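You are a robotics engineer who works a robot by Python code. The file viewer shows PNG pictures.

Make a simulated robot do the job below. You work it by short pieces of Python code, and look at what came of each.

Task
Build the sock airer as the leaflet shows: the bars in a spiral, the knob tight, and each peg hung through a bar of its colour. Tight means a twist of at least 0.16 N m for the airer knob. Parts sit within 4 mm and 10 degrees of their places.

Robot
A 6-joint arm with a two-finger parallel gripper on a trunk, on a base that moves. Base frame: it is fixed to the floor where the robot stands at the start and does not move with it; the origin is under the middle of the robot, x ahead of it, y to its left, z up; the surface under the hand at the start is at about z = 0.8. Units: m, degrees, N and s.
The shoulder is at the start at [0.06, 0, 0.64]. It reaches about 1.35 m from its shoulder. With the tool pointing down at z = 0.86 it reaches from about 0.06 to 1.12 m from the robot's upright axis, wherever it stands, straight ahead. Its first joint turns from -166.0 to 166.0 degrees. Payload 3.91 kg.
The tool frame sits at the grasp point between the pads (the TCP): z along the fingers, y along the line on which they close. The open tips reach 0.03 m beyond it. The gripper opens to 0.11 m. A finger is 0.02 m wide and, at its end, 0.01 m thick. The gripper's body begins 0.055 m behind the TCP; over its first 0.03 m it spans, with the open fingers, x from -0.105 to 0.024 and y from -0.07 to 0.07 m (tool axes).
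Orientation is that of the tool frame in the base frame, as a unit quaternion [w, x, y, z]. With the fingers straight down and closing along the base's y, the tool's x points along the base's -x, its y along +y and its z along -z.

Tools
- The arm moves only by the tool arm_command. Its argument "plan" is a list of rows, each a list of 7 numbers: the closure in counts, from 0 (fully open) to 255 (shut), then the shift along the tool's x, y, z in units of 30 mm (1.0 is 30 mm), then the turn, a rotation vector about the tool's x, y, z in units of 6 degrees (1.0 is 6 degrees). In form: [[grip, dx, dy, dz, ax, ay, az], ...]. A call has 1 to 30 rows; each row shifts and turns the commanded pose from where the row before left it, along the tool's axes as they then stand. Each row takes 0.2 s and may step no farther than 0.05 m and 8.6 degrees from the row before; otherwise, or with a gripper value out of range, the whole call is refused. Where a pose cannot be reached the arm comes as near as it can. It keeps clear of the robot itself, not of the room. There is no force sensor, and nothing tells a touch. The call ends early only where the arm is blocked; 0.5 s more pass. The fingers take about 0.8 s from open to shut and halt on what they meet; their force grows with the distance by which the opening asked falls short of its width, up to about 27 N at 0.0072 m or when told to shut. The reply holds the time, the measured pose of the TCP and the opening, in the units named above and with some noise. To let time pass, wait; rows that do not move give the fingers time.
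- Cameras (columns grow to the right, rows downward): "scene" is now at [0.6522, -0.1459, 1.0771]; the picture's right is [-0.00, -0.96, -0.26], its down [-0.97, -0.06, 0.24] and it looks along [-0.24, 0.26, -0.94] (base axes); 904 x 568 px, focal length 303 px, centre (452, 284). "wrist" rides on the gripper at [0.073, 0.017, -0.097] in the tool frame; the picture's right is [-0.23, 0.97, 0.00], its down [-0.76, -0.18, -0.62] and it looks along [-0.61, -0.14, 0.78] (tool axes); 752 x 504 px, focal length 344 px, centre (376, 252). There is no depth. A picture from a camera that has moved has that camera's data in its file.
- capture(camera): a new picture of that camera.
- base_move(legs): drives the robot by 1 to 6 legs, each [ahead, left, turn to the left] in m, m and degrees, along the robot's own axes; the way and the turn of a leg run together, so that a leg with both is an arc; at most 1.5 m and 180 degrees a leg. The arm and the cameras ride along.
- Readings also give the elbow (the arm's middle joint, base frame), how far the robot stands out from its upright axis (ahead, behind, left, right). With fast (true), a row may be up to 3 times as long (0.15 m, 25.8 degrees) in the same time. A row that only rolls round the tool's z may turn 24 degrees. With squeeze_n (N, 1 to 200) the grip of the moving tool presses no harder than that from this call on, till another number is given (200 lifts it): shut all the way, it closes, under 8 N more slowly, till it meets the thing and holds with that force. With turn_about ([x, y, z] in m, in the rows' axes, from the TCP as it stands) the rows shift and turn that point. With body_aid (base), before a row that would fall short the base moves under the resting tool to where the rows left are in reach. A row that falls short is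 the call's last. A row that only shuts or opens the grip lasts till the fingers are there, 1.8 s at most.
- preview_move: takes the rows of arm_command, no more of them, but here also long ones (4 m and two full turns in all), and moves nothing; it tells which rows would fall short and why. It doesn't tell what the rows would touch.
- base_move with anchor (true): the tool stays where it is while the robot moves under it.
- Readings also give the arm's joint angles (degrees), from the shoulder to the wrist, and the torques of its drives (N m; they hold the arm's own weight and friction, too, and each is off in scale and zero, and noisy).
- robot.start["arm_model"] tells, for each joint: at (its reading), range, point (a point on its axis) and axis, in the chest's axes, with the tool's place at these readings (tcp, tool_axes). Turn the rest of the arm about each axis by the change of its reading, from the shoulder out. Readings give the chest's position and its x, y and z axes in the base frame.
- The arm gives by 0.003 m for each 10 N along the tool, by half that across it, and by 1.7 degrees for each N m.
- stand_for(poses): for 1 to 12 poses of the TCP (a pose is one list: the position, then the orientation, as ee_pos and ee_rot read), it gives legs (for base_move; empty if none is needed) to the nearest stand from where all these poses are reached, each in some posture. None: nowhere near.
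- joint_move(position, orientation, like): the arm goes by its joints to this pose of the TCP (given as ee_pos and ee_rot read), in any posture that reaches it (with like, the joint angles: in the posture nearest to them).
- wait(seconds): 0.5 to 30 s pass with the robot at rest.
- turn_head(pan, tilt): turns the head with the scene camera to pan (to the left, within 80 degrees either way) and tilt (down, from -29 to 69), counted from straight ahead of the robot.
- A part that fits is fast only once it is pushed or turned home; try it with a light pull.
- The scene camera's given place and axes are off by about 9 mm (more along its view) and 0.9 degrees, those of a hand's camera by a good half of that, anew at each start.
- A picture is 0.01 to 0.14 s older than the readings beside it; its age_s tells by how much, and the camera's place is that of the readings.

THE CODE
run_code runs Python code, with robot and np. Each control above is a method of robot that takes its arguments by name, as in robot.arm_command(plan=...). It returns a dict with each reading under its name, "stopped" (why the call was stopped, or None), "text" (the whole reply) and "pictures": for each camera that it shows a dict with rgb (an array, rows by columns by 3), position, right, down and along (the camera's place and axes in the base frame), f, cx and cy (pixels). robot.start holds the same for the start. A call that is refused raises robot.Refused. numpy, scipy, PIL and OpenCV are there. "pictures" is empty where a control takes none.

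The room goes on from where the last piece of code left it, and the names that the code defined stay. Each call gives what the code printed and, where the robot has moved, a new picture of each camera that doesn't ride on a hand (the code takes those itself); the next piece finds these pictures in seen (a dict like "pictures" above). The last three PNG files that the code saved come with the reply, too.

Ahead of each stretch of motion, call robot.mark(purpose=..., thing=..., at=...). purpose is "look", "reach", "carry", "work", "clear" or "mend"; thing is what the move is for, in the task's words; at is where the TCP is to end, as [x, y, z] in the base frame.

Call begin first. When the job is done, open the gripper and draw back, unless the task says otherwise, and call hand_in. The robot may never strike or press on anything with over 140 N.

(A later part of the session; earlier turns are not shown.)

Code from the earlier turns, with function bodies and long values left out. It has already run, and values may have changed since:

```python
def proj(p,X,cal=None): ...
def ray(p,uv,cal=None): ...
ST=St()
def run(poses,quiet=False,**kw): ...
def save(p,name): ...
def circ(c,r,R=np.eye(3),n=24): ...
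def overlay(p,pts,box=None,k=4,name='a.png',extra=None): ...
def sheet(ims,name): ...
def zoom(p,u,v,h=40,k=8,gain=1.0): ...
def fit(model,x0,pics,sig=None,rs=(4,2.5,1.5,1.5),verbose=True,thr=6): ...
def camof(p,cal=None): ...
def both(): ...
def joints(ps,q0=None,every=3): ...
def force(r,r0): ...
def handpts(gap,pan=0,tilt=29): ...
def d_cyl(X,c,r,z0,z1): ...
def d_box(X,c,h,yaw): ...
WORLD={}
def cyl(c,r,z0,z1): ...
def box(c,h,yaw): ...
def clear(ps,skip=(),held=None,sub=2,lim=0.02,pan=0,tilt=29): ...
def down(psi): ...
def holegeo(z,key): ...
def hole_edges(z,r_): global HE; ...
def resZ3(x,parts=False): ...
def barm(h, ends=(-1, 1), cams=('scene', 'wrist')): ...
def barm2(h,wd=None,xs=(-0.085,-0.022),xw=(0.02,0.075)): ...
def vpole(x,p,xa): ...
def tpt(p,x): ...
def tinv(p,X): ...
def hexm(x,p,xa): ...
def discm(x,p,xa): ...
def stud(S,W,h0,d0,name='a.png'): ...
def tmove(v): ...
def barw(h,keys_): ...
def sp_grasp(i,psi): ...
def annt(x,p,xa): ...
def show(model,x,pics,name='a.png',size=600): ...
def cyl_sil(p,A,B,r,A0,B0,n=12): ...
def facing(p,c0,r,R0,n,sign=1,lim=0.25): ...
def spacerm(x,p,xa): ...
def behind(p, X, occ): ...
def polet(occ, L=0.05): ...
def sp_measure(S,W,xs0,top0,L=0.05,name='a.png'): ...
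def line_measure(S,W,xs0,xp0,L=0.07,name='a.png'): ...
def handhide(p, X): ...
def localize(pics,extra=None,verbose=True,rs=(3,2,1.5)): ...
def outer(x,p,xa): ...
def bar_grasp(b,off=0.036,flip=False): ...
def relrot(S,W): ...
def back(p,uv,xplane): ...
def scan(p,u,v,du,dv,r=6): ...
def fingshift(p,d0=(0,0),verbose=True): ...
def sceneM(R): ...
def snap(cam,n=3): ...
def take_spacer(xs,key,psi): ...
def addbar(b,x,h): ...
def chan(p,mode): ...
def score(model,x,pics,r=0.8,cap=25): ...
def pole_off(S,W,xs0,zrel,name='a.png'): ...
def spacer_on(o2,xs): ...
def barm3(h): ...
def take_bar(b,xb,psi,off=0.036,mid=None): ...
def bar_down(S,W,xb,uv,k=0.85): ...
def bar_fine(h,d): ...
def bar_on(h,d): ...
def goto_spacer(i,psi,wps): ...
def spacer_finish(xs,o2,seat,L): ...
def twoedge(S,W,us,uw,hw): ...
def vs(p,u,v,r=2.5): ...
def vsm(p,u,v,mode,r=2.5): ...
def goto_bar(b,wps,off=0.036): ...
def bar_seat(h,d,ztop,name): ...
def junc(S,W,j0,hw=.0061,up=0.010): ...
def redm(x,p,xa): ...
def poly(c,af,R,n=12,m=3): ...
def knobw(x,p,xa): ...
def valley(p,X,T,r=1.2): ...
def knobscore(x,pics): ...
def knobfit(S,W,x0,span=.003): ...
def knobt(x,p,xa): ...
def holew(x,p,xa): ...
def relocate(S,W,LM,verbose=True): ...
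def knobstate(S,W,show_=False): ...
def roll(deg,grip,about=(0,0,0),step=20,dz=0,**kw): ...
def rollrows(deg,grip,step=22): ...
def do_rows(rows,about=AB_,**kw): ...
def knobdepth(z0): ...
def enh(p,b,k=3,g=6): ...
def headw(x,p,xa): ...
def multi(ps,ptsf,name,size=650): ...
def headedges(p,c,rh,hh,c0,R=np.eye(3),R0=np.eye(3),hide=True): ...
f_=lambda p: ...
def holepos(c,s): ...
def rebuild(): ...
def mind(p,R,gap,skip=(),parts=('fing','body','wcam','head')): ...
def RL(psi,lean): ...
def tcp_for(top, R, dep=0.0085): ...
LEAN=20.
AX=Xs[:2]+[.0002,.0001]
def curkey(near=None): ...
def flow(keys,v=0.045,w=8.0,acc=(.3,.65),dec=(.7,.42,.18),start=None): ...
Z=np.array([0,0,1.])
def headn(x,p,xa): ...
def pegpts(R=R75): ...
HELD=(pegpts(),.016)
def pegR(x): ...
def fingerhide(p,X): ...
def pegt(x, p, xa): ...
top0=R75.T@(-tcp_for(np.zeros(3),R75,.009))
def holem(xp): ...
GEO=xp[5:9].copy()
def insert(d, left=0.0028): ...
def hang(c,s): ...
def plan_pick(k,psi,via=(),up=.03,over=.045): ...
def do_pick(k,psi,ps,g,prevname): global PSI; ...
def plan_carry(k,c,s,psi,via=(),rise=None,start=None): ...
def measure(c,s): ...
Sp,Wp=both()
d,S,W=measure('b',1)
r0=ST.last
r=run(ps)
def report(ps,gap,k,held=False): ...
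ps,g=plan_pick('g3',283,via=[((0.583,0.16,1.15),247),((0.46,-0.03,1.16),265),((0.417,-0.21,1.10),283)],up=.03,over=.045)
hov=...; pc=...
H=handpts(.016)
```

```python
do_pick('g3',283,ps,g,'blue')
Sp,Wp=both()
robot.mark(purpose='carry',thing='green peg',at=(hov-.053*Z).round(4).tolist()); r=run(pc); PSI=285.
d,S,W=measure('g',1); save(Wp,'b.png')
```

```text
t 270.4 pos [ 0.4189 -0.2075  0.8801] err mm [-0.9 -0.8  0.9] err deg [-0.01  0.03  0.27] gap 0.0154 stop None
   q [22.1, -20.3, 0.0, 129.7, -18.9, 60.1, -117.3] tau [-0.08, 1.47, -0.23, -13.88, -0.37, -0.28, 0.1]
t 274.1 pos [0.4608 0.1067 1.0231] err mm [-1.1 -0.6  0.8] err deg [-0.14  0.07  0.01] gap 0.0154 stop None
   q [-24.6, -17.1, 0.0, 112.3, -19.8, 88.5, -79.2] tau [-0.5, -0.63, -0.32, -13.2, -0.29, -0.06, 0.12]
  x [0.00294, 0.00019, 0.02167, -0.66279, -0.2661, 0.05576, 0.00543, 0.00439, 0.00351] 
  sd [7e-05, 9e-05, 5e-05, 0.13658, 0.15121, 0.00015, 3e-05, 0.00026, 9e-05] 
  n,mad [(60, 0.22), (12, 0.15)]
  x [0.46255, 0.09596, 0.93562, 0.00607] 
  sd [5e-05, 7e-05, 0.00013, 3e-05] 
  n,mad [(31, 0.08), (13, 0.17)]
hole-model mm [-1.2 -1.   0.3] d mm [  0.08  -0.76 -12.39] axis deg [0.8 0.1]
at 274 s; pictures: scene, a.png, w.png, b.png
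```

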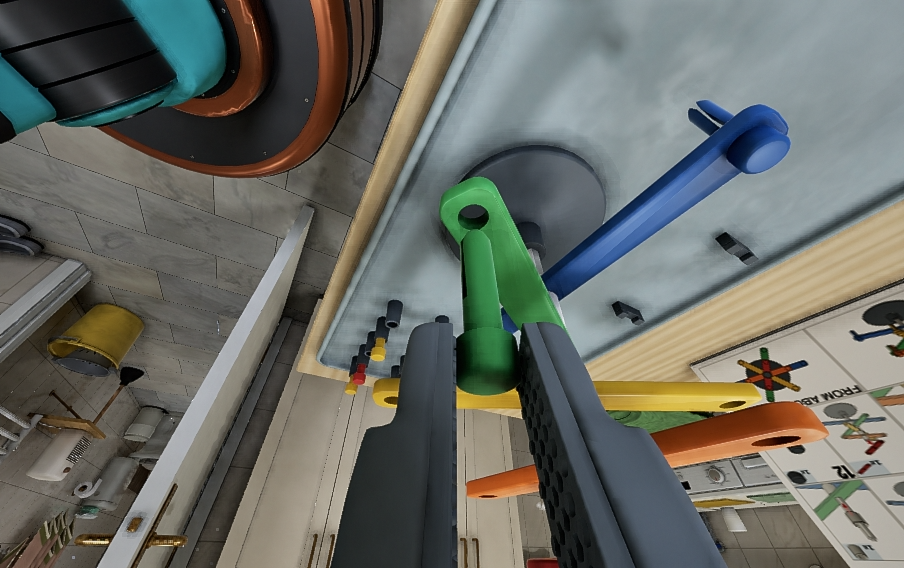

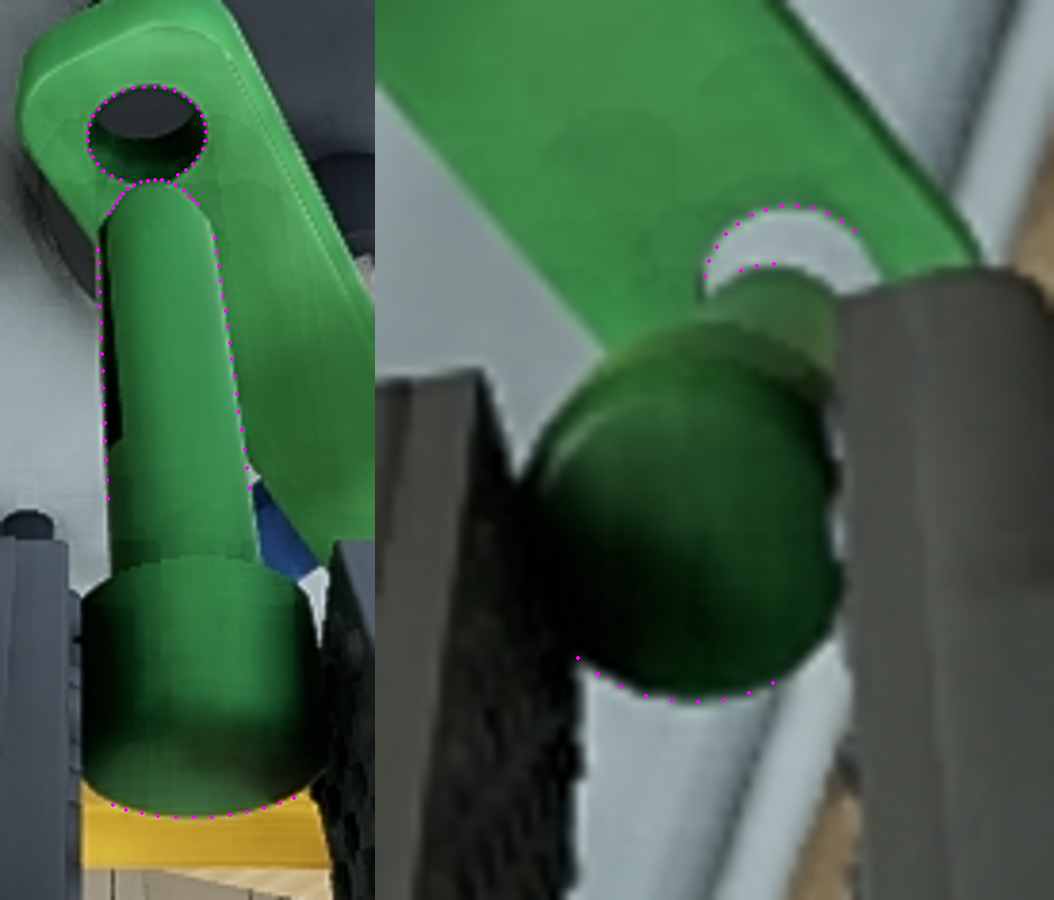

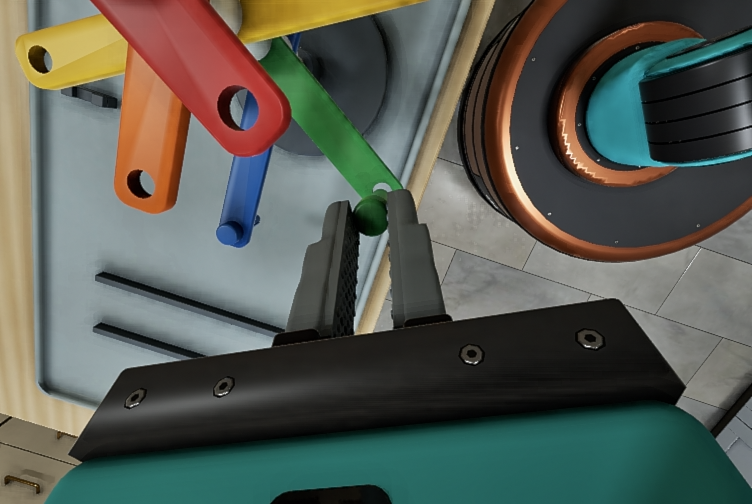

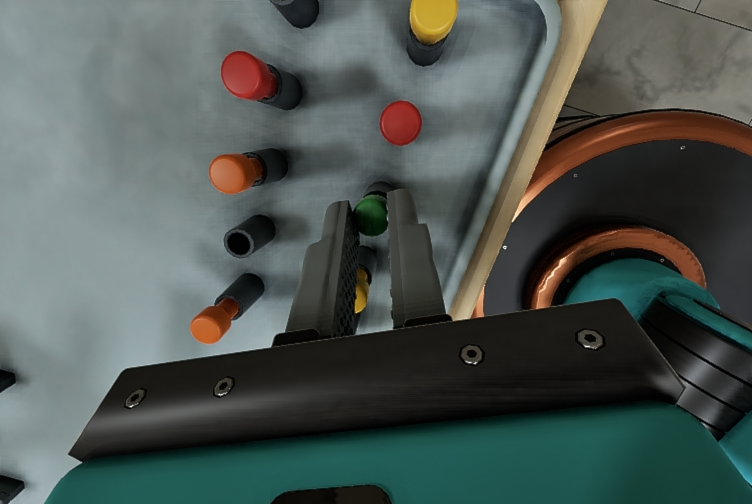

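```python
ps=insert(d,.003); clear(ps,lim=.02); r0=ST.last; r=run(ps); force(r,r0); hang('g',1)
ps,g=plan_pick('y5',258,via=[((0.385,0.09,1.03),283),((0.365,-0.08,1.04),278),((0.40,-0.27,1.03),260)],up=.03,over=.045); report(ps,.03,'y5')
pc,hov=plan_carry('y5','y',1,205,via=[((0.55,-0.20,1.10),235),((0.665,-0.04,1.11),208)],rise=1.0,start=np.r_[g,258,LEAN,255]); report(pc,.016,'y5',True); joints(ps+pc);
```

```text
clear 7 rows {('fing', 'barg'): (0.0022, 6)}
t 276.0 pos [0.4611 0.1057 0.97  ] err mm [-0.8 -0.8  0.9] err deg [-0.22  0.13 -0.1 ] gap 0.0154 stop None
   q [-24.5, -16.8, 0.0, 117.6, -19.9, 83.1, -77.4] tau [0.61, -0.91, -0.29, -13.35, -0.47, -0.13, 0.17]
   push N [ 0.7 -1.1  0.1] dtau [ 1.11 -0.28 -0.15 -0.18 -0.07  0.05]
clear 19 rows {('fing', 'barg'): (0.0076, 0), ('fing', 'Hg1'): (0.0058, 0)}
min [ -25.  -29.    0.  114.  -21.   64. -107.] max [ 31. -15.   0. 126. -19.  91. -77.] end [  31.  -15.    0.  126.  -21.   64. -101.] maxstep [7. 4. 0. 3. 1. 4. 6.]
0 (0.46 0.11 0.979) wcam-barr 37 f6 | 1 (0.46 0.11 1.003) body-barr 42 f25 | 2 (0.43 0.10 1.020) body-barr 53 f41 | 3 (0.40 0.08 1.028) body-barr 60 f55 | 4 (0.38 0.04 1.032) body-barr 64 f49 | 5 (0.37 0.00 1.035) body-barr 69 f46 | 6 (0.37 -0.04 1.037) head-barr 75 f55 | 7 (0.37 -0.08 1.037) head-bary 74 f76 | 8 (0.37 -0.12 1.037) head-bary 71 f105 | 9 (0.38 -0.16 1.036) head-bary 79 f122 | 10 (0.39 -0.19 1.034) head-baro 77 f142 | 11 (0.39 -0.23 1.027) head-baro 83 f134 | 12 (0.40 -0.27 1.009) head-baro 86 f117 | 13 (0.40 -0.28 0.973) head-baro 77 f83 | 14 (0.40 -0.28 0.934) head-Py2 75 f48 | 15 (0.40 -0.28 0.908) head-Py2 50 f29 | 16 (0.40 -0.28 0.892) head-Py2 34 f24 | 17 (0.40 -0.28 0.883) head-Py2 26 f20 | 18 (0.40 -0.28 0.879) head-Py2 22 f19 | 19 (0.40 -0.28 0.879) head-Py2 22 f19 | 
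clear 18 rows {('held', 'bary'): (0.0138, 17)}
0 (0.40 -0.28 0.889) head-Py2 31 f21 h23 | 1 (0.40 -0.28 0.913) head-Py2 55 f31 h26 | 2 (0.40 -0.28 0.953) head-baro 77 f64 h32 | 3 (0.41 -0.28 0.990) head-baro 81 f99 h59 | 4 (0.44 -0.27 1.018) head-baro 87 f125 h85 | 5 (0.46 -0.25 1.041) head-baro 87 f149 h107 | 6 (0.49 -0.23 1.061) head-baro 82 f154 h127 | 7 (0.52 -0.21 1.078) head-barr 79 f132 h134 | 8 (0.55 -0.19 1.091) head-barr 63 f114 h117 | 9 (0.58 -0.16 1.100) head-barr 63 f101 h99 | 10 (0.60 -0.13 1.105) head-barr 75 f75 h84 | 11 (0.63 -0.09 1.106) head-barr 101 f57 h61 | 12 (0.64 -0.06 1.106) body-knob 114 f49 h47 | 13 (0.66 -0.02 1.103) body-knob 117 f50 h44 | 14 (0.65 0.02 1.093) body-knob 115 f53 h49 | 15 (0.64 0.04 1.077) body-knob 107 f54 h32 | 16 (0.64 0.04 1.064) wcam-knob 99 f55 h19 | 17 (0.64 0.04 1.058) wcam-knob 93 f55 h13 | 
min [ -25.  -29.    0.   81.  -21.   64. -107.] max [ 31.   6.   0. 126.  -7. 110. -20.] end [ -6.   5.   0.  87.  -7. 107. -20.] maxstep [7. 4. 0. 4. 2. 5. 8.]
at 276 s; pictures: scene
```

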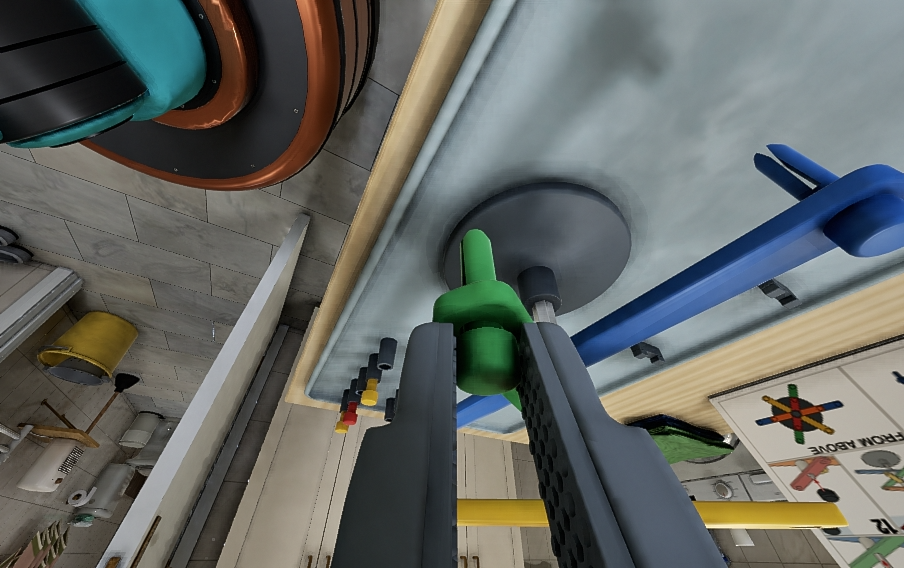

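```python
do_pick('y5',258,ps,g,'green')
Sp,Wp=both()
robot.mark(purpose='carry',thing='yellow peg',at=(hov-.053*Z).round(4).tolist()); r=run(pc); PSI=205.
d,S,W=measure('y',1)
```

```text
t 281.7 pos [ 0.4022 -0.2852  0.8789] err mm [-1.3 -1.2 -0.3] err deg [-0.14  0.17 -0.23] gap 0.0155 stop None
   q [31.2, -15.2, 0.0, 126.0, -21.3, 64.0, -100.5] tau [-0.57, -1.74, -0.62, -12.95, -0.29, -0.04, 0.2]
t 285.9 pos [0.6416 0.0416 1.06  ] err mm [-0.4  1.1  1.7] err deg [-0.08 -0.19  0.25] gap 0.0154 stop None
   q [-6.4, 4.8, 0.0, 87.1, -6.7, 106.6, -19.5] tau [-1.24, -17.09, 0.87, -13.05, -0.24, 0.29, 0.12]
  x [0.00333, 8e-05, 0.02075, -1.14941, 0.79425, 0.05584, 0.00551, 0.00367, 0.00415] 
  sd [8e-05, 9e-05, 6e-05, 0.15706, 0.45044, 0.0001, 4e-05, 0.0001, 0.0003] 
  n,mad [(61, 0.21), (9, 0.16)]
  x [0.63012, 0.0357, 0.97274, 0.00605] 
  sd [7e-05, 5e-05, 0.00012, 3e-05] 
  n,mad [(29, 0.07), (18, 0.21)]
hole-model mm [-1.8 -0.1  1.4] d mm [ -1.27  -2.18 -13.05] axis deg [ 1.  -0.6]
at 286 s; pictures: scene, a.png, w.png
```

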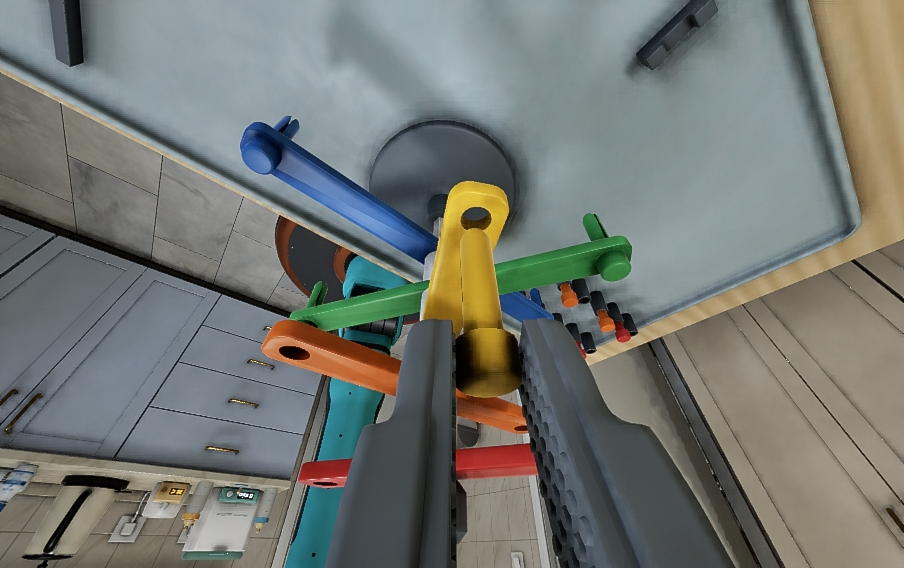

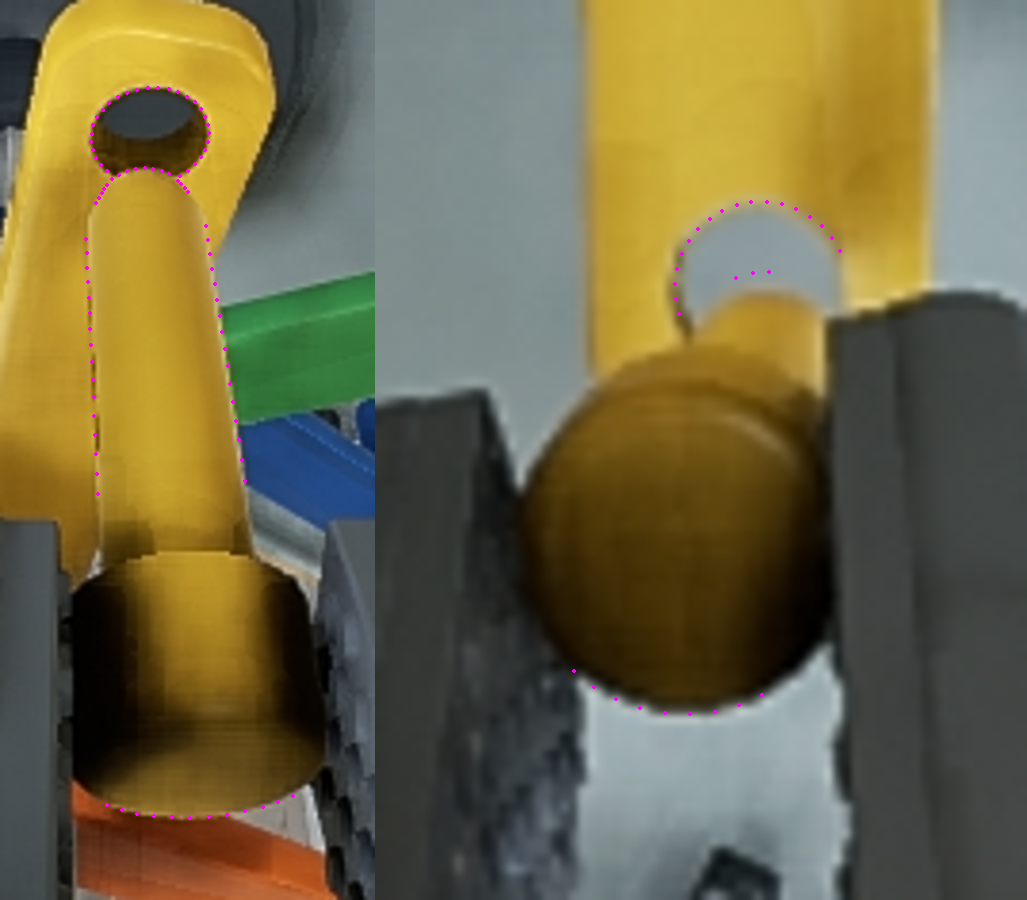

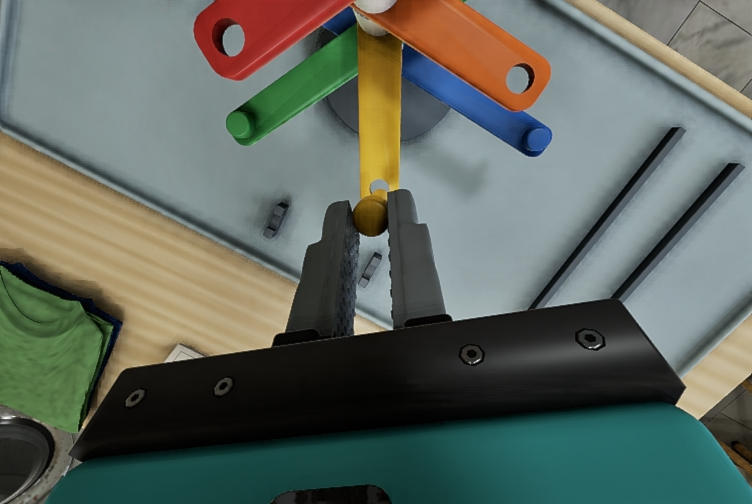

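```python
COL=dict(y=(220,170,30),o=(225,105,30),r=(190,30,35),g=(50,150,60),b=(40,90,190))
def sethue(p,c):
    u=np.array(COL[c],float); u-=u.mean(); u/=np.linalg.norm(u); p['ch_hue']=(p['rgb'].astype(np.float32)@u).astype(np.float32)
def pegt2(x,p,xa):
    L=pegt(x,p,xa)
    if p['cam']=='wrist': L=[L[0]]+[(X,T,N,-1,'hue') for X,T,N,_,_ in L[1:]]
    return L
def holem2(xp):
    m=holem(xp); return lambda x,p,xa:[(X,T,N,1,'hue') for X,T,N,_,_ in m(x,p,xa)]
def measure(c,s,SW=None):
    S,W=SW or both(); h=holepos(c,s); sethue(S,c); sethue(W,c)
    mp=lambda x,p,xa:pegt2(np.r_[x,GEO[0],.0052,GEO[2:]],p,np.r_[xa,GEO[0],.0052,GEO[2:]])
    x=fit(mp,np.r_[top0,0,0],[S,W],sig=[.001,.0005,.001,1.5,1.5],rs=(4,3,2.5,1.5,1.5),thr=3); xp=np.r_[x,GEO]
    xh=fit(holem2(xp),np.r_[h,.006],[S,W],sig=[.002,.002,.001,.0001],rs=(7,4,2.5,1.5,1.5),thr=4)
    tip=tpt(S,xp[:3]-pegR(xp)[:,2]*xp[5]); d=xh[:3]-tip
    print('hole-model mm',((xh[:3]-h)*1000).round(1),'d mm',(d*1000).round(2),'axis deg',np.degrees(S['tool'][:3,:3]@pegR(xp)[:,2])[:2].round(1))
    ims=[]
    for p in (S,W):
        pts=[e[0] for e in mp(x,p,x)]+[e[0] for e in holem(xp)(xh,p,xh)]
        uv=np.concatenate([proj(p,X) for X in pts]); lo=uv.min(0)-22; hi=uv.max(0)+22; b=(int(lo[0]),int(lo[1]),int(hi[0]),int(hi[1]))
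        ims.append(overlay(p,pts,box=b,k=900/max(b[2]-b[0],b[3]-b[1]),name=None))
    sheet(ims,'a.png'); save(W,'w.png'); return d,S,W
d,S,W=measure('y',1,(S,W))
zoom(S,470,480,70,7,1.6).save('b.png')
```

```text
x [0.00339, 0.00028, 0.02067, -1.13442, -0.13113] 
  sd [6e-05, 0.00012, 6e-05, 0.15099, 0.10949] 
  n,mad [(52, 0.29), (9, 0.1)]
  x [0.63017, 0.03574, 0.97284, 0.00605] 
  sd [7e-05, 5e-05, 0.00012, 3e-05] 
  n,mad [(28, 0.06), (18, 0.18)]
hole-model mm [-1.8 -0.   1.5] d mm [ -1.92  -2.68 -13.05] axis deg [ 0.2 -1. ]
at 286 s; pictures: a.png, w.png, b.png
```

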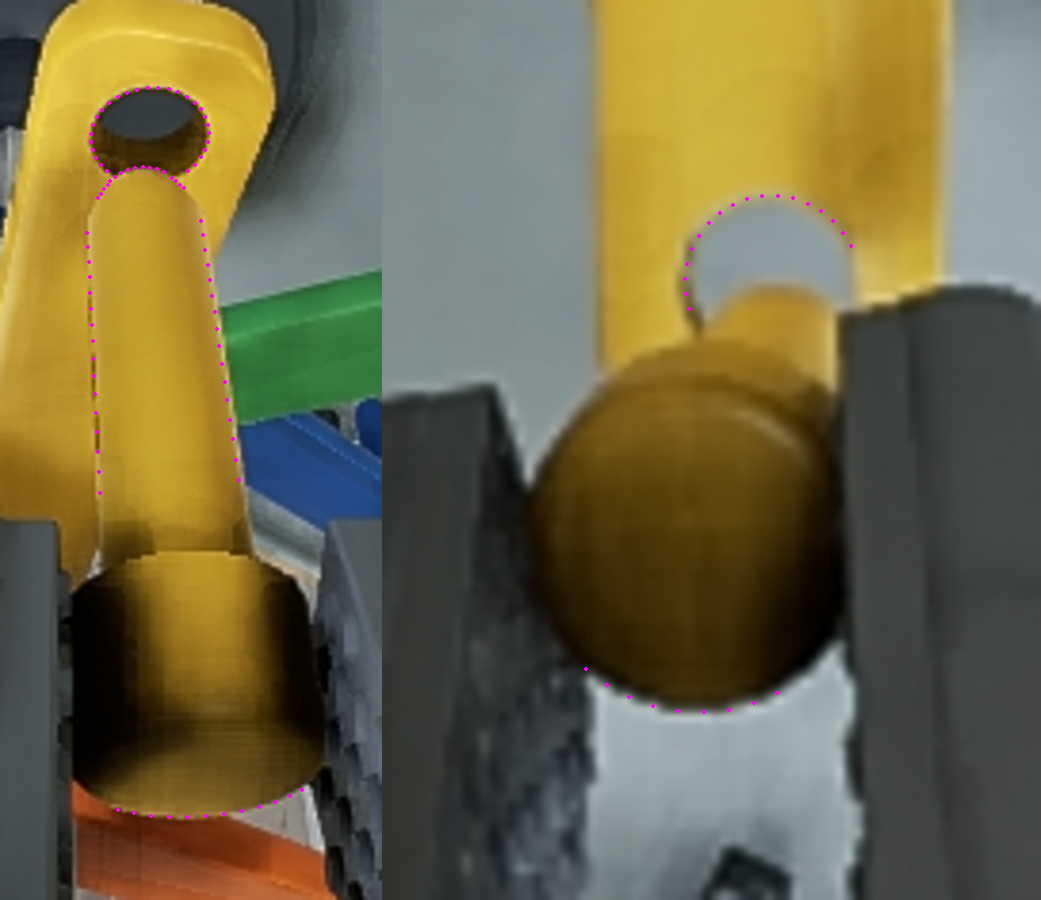

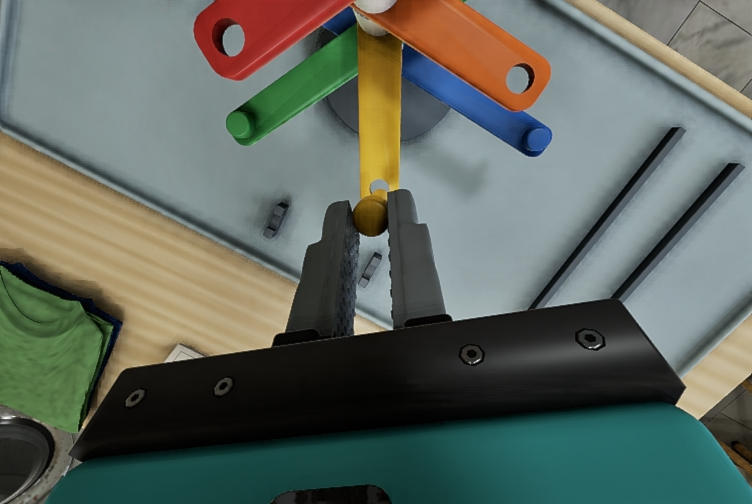

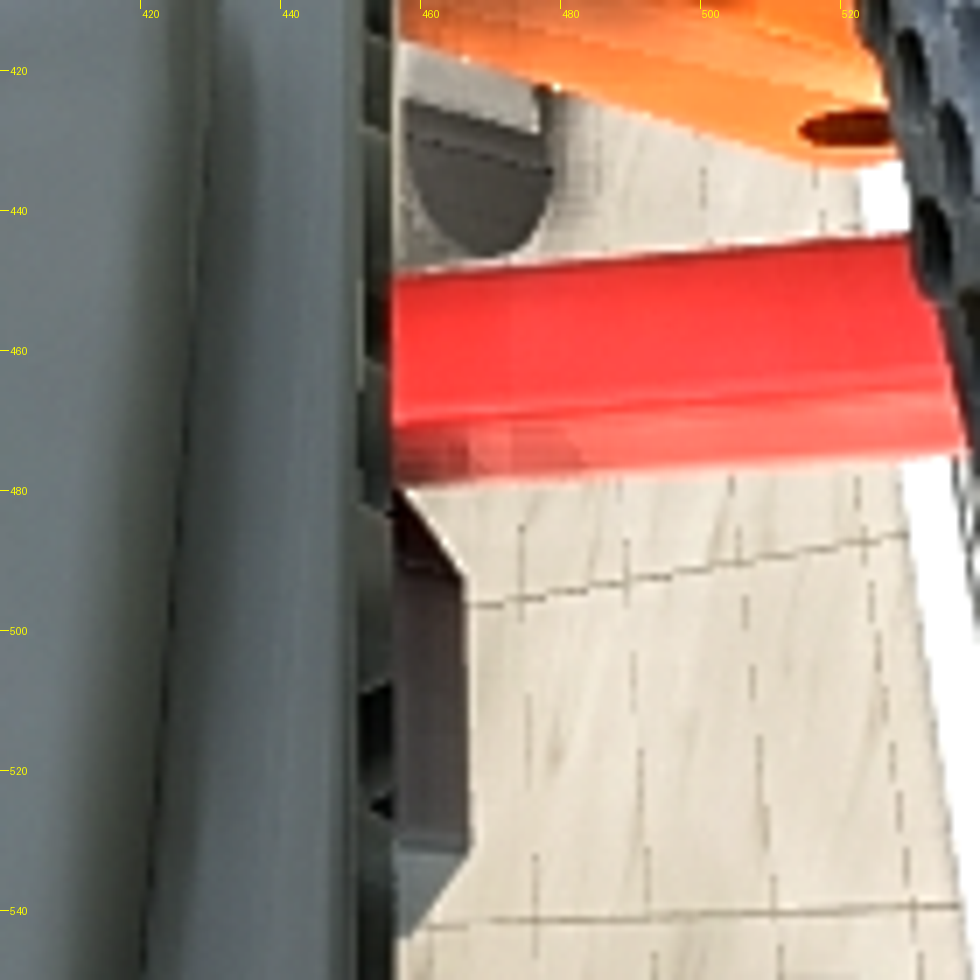

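```python
def pegt2(x,p,xa):
    L=pegt(x,p,xa)
    if p['cam']=='wrist':
        A=p['tool']; R=A[:3,:3]@pegR(x); R0=A[:3,:3]@pegR(xa); c=tpt(p,x[:3]); c0=tpt(p,xa[:3]); s=GEO[0]-GEO[2]
        X0,_,N0=circ(c0-R0[:,2]*s,.005,R0,48); Nt=N0@A[:3,:3]; k=(Nt[:,0]>.62)&(Nt[:,1]<.55)&(Nt[:,1]>-.5)
        X,T,N=circ(c-R[:,2]*s,.005,R,48); L=[L[0],(X[k],T[k],N[k],-1,'hue')]
    return L
d,S,W=measure('y',1,(S,W))
```

```text
x [0.0034, 0.00025, 0.02067, -1.14538, -0.1451] 
  sd [6e-05, 0.00012, 5e-05, 0.14791, 0.09901] 
  n,mad [(53, 0.28), (18, 0.13)]
  x [0.63017, 0.03574, 0.97284, 0.00605] 
  sd [7e-05, 5e-05, 0.00012, 3e-05] 
  n,mad [(28, 0.06), (18, 0.18)]
hole-model mm [-1.8 -0.   1.5] d mm [ -1.93  -2.67 -13.06] axis deg [ 0.2 -1. ]
at 286 s; pictures: a.png, w.png
```

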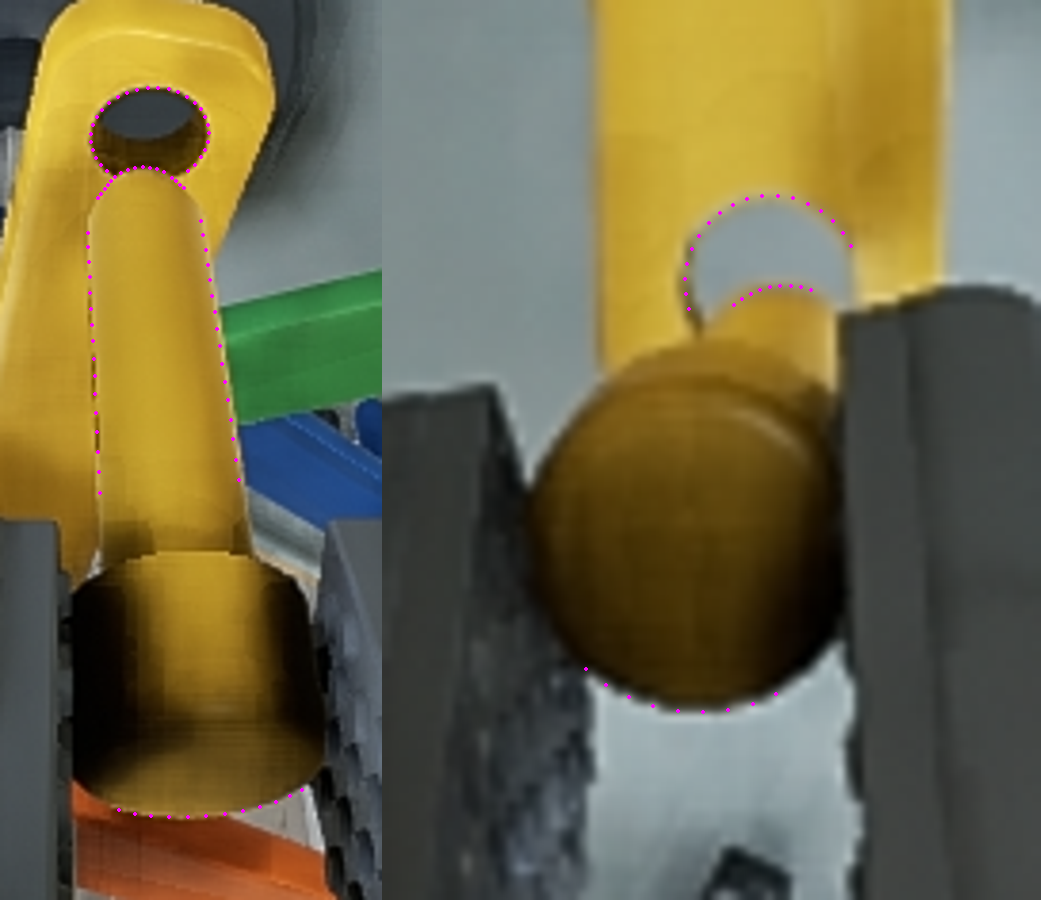

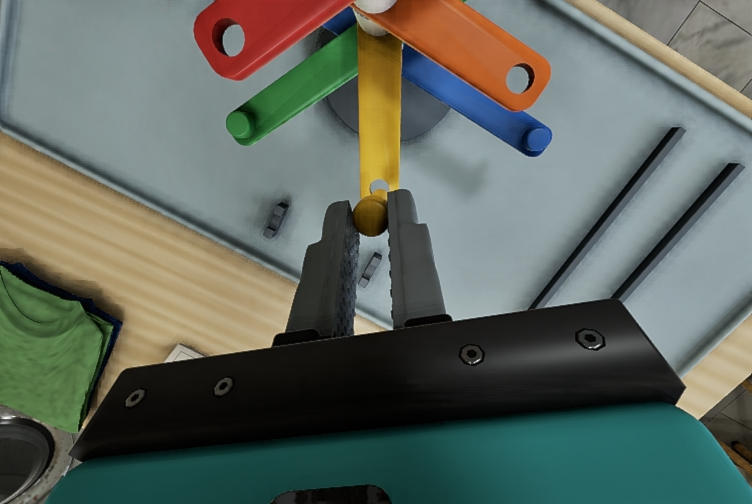

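```python
def insert(d,left=.003,tilt=(0,0)):
    p=ST.p+[d[0],d[1],0]; ze=d[2]-(GEO[0]-.012)+left; t=np.radians(np.r_[tilt,0])*.6
    zs=[.3*d[2],.75*d[2],d[2]-.005,d[2]-.015,d[2]-.028,ze+.003,ze]
    return [(p+z*Z+t*min(0,z-d[2]),ST.R.copy(),255.) for z in zs]
ps=insert(d,.0036,(.2,-1.)); clear(ps,lim=.02); r0=ST.last; r=run(ps); force(r,r0); hang('y',1)
ps,g=plan_pick('y2',80,via=[((0.655,-0.04,1.07),180),((0.58,-0.17,1.06),125),((0.44,-0.19,1.02),85)],up=.03,over=.045); report(ps,.03,'y2')
pc,hov=plan_carry('y2','y',-1,58,via=[((0.425,-0.07,1.09),62)],rise=1.03,start=np.r_[g,80,LEAN,255]); report(pc,.016,'y2',True); joints(ps+pc);
```

```text
clear 7 rows {('fing', 'bary'): (0.0021, 6)}
t 287.7 pos [0.6383 0.0404 1.0051] err mm [-1.7  2.1  0.1] err deg [-0.08 -0.19  0.25] gap 0.0154 stop None
   q [-6.2, 4.5, 0.0, 93.0, -6.7, 101.0, -19.2] tau [-0.5, -16.95, -0.04, -13.83, -0.08, 0.29, 0.2]
   push N [0.5 0.2 0.9] dtau [ 0.74  0.14 -0.78  0.16  0.    0.08]
clear 23 rows {('fing', 'bary'): (0.0074, 0), ('fing', 'Hy1'): (0.0054, 0)}
min [ -6. -14.   0.  85.  -7.  78. -20.] max [ 36.   6.   0. 124.  18. 109.  61.] end [ 36. -13.   0. 124.  18.  78.  59.] maxstep [3. 3. 0. 5. 2. 4. 6.]
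0 (0.64 0.04 1.015) wcam-knob 53 f6 | 1 (0.64 0.04 1.038) wcam-knob 74 f24 | 2 (0.64 0.01 1.054) wcam-knob 88 f39 | 3 (0.65 -0.01 1.061) body-barr 92 f35 | 4 (0.65 -0.03 1.065) body-barr 93 f31 | 5 (0.64 -0.05 1.066) body-barr 93 f27 | 6 (0.63 -0.07 1.066) body-barr 93 f28 | 7 (0.62 -0.09 1.066) body-barr 94 f37 | 8 (0.61 -0.11 1.064) body-barr 96 f46 | 9 (0.60 -0.13 1.062) body-barr 101 f56 | 10 (0.59 -0.14 1.059) body-barr 105 f68 | 11 (0.57 -0.16 1.056) body-barr 110 f78 | 12 (0.55 -0.17 1.051) body-barr 116 f78 | 13 (0.53 -0.18 1.045) body-barr 124 f79 | 14 (0.50 -0.18 1.037) body-baro 131 f83 | 15 (0.47 -0.19 1.026) body-baro 130 f94 | 16 (0.45 -0.19 1.009) wcam-baro 124 f93 | 17 (0.43 -0.19 0.973) wcam-baro 100 f75 | 18 (0.43 -0.19 0.933) head-Pr4 75 f58 | 19 (0.43 -0.19 0.908) head-Pr4 49 f44 | 20 (0.43 -0.19 0.892) head-Pr4 34 f32 | 21 (0.43 -0.19 0.883) head-Pr4 26 f27 | 22 (0.43 -0.19 0.879) head-Pr4 22 f25 | 23 (0.43 -0.19 0.879) head-Pr4 22 f25 | 
clear 12 rows {('held', 'bary'): (0.0138, 11)}
0 (0.43 -0.19 0.889) head-Pr4 31 f29 h26 | 1 (0.43 -0.19 0.912) head-Pr4 54 f47 h26 | 2 (0.43 -0.19 0.951) wcam-baro 87 f69 h47 | 3 (0.43 -0.19 0.989) wcam-baro 113 f88 h77 | 4 (0.43 -0.17 1.025) wcam-baro 135 f105 h84 | 5 (0.43 -0.15 1.051) body-baro 139 f85 h89 | 6 (0.43 -0.11 1.069) wcam-knob 134 f71 h74 | 7 (0.43 -0.08 1.083) wcam-knob 131 f70 h56 | 8 (0.44 -0.04 1.089) body-knob 112 f73 h44 | 9 (0.44 -0.02 1.077) body-knob 91 f59 h32 | 10 (0.44 -0.01 1.064) body-knob 79 f54 h19 | 11 (0.44 -0.01 1.058) body-knob 75 f54 h13 | 
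min [ -6. -23.   0.  85.  -7.  78. -20.] max [ 36.   6.   0. 124.  20. 109. 109.] end [ 12. -23.   0. 113.  19.  84. 109.] maxstep [ 6.  3.  0.  5.  2.  4. 10.]
at 288 s; pictures: scene
```

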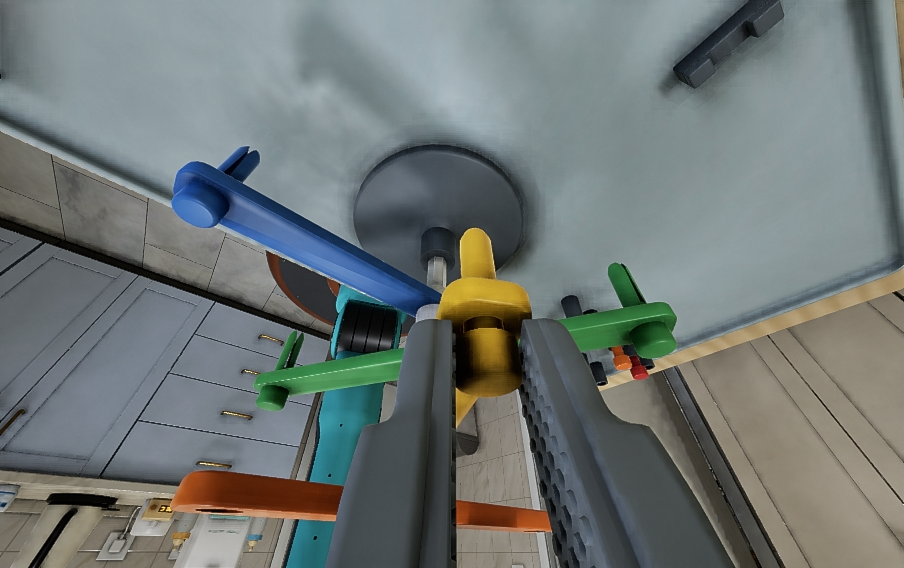

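```python
ps,g=plan_pick('y2',80,via=[((0.665,-0.04,1.075),180),((0.59,-0.175,1.065),125),((0.44,-0.19,1.02),85)],up=.03,over=.045)
do_pick('y2',80,ps,g,'yellow')
Sp,Wp=both()
robot.mark(purpose='carry',thing='yellow peg',at=(hov-.053*Z).round(4).tolist()); r=run(pc); PSI=58.
d,S,W=measure('y',-1)
```

```text
clear 23 rows {('fing', 'bary'): (0.0074, 0), ('fing', 'Hy1'): (0.0054, 0)}
min [ -6. -14.   0.  84.  -7.  78. -20.] max [ 36.   7.   0. 124.  18. 109.  61.] end [ 36. -13.   0. 124.  18.  78.  59.] maxstep [3. 3. 0. 5. 2. 4. 6.]
t 293.7 pos [ 0.4293 -0.1888  0.8785] err mm [-1.4 -0.6 -0.7] err deg [0.05 0.15 0.22] gap 0.0155 stop None
   q [35.9, -13.0, 0.0, 124.1, 18.3, 78.4, 58.7] tau [-0.47, -3.35, -0.43, -13.62, 0.49, 0.18, 0.2]
t 296.6 pos [ 0.4418 -0.0142  1.0603] err mm [-1.8  0.4  2. ] err deg [-0.05  0.18  0.36] gap 0.0155 stop None
   q [12.2, -23.6, 0.0, 113.1, 18.9, 83.9, 108.5] tau [0.2, 3.08, -0.11, -13.27, 0.46, -0.47, 0.14]
  x [0.00289, -0.00031, 0.02054, -0.00662, 0.03931] 
  sd [8e-05, 0.00012, 6e-05, 0.14848, 0.11149] 
  n,mad [(56, 0.26), (18, 0.17)]
  x [0.44681, -0.00543, 0.97303, 0.00605] 
  sd [4e-05, 6e-05, 0.0001, 2e-05] 
  n,mad [(32, 0.07), (13, 0.08)]
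hole-model mm [-1.5  0.8  1.7] d mm [  0.37   0.36 -13.1 ] axis deg [0.2 0. ]
at 297 s; pictures: scene, a.png, w.png
```

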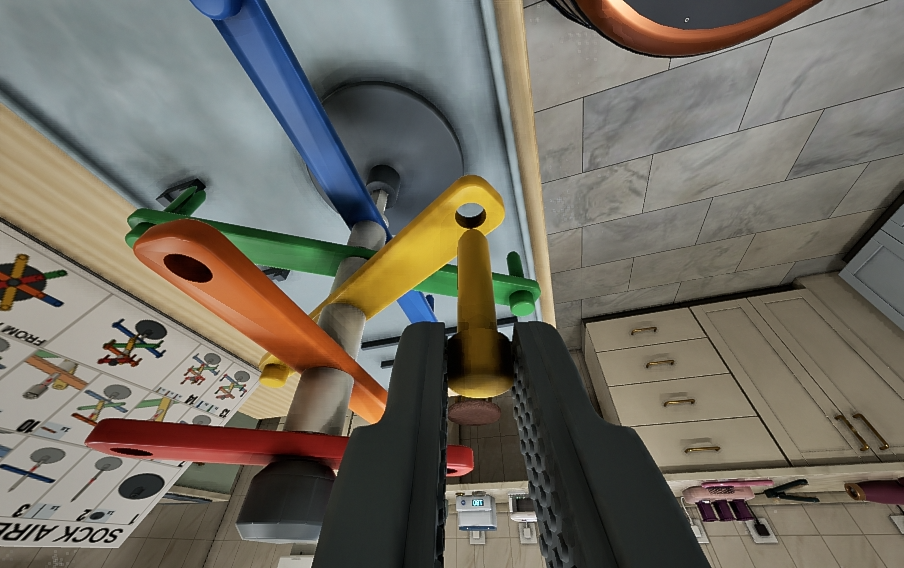

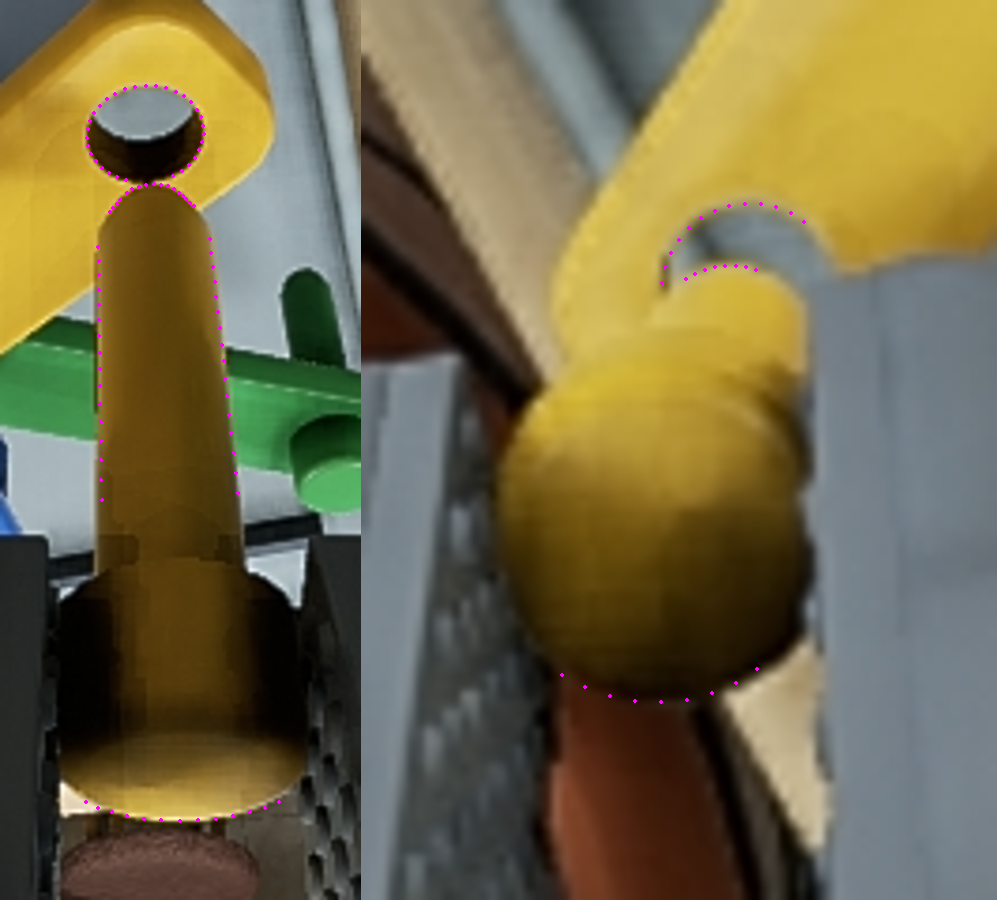

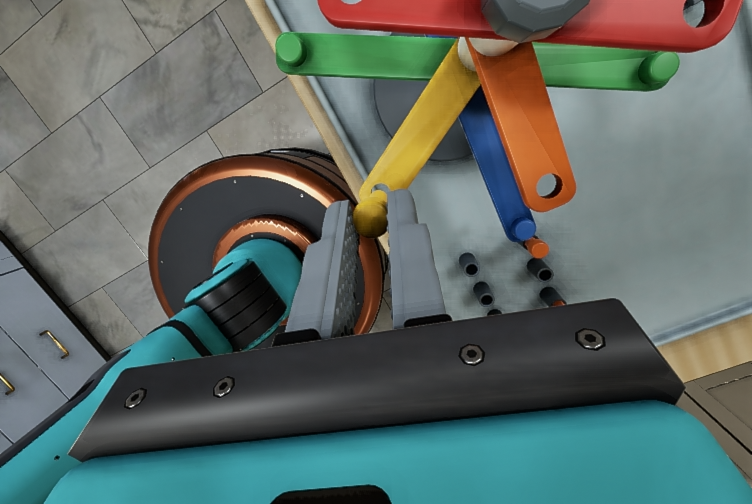

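```python
zoom(S,295,480,70,9,2.2).save('b.png')
C,_=camof(S); print(C)
ax3=np.r_[AX+[-.0015,.0008],0]
def onaxisplane(p,uv,r=0):
    C,dv=ray(p,np.array(uv,float)); n=ax3-C; n[2]=0; n/=np.linalg.norm(n); return C+dv*(((ax3-C)@n-r)/(dv@n))
pts=[circ(ax3+[0,0,z],r_,n=40)[0] for z,r_ in ((1.0449,.0115),(1.0449+.004,.016),(1.0449+.02,.016),(1.0449+.024,.0115))]
overlay(S,pts,box=(225,410,365,550),k=9,name='c.png')
```

```text
[ 0.4147 -0.0692  1.0716]
at 297 s; pictures: b.png, c.png
```

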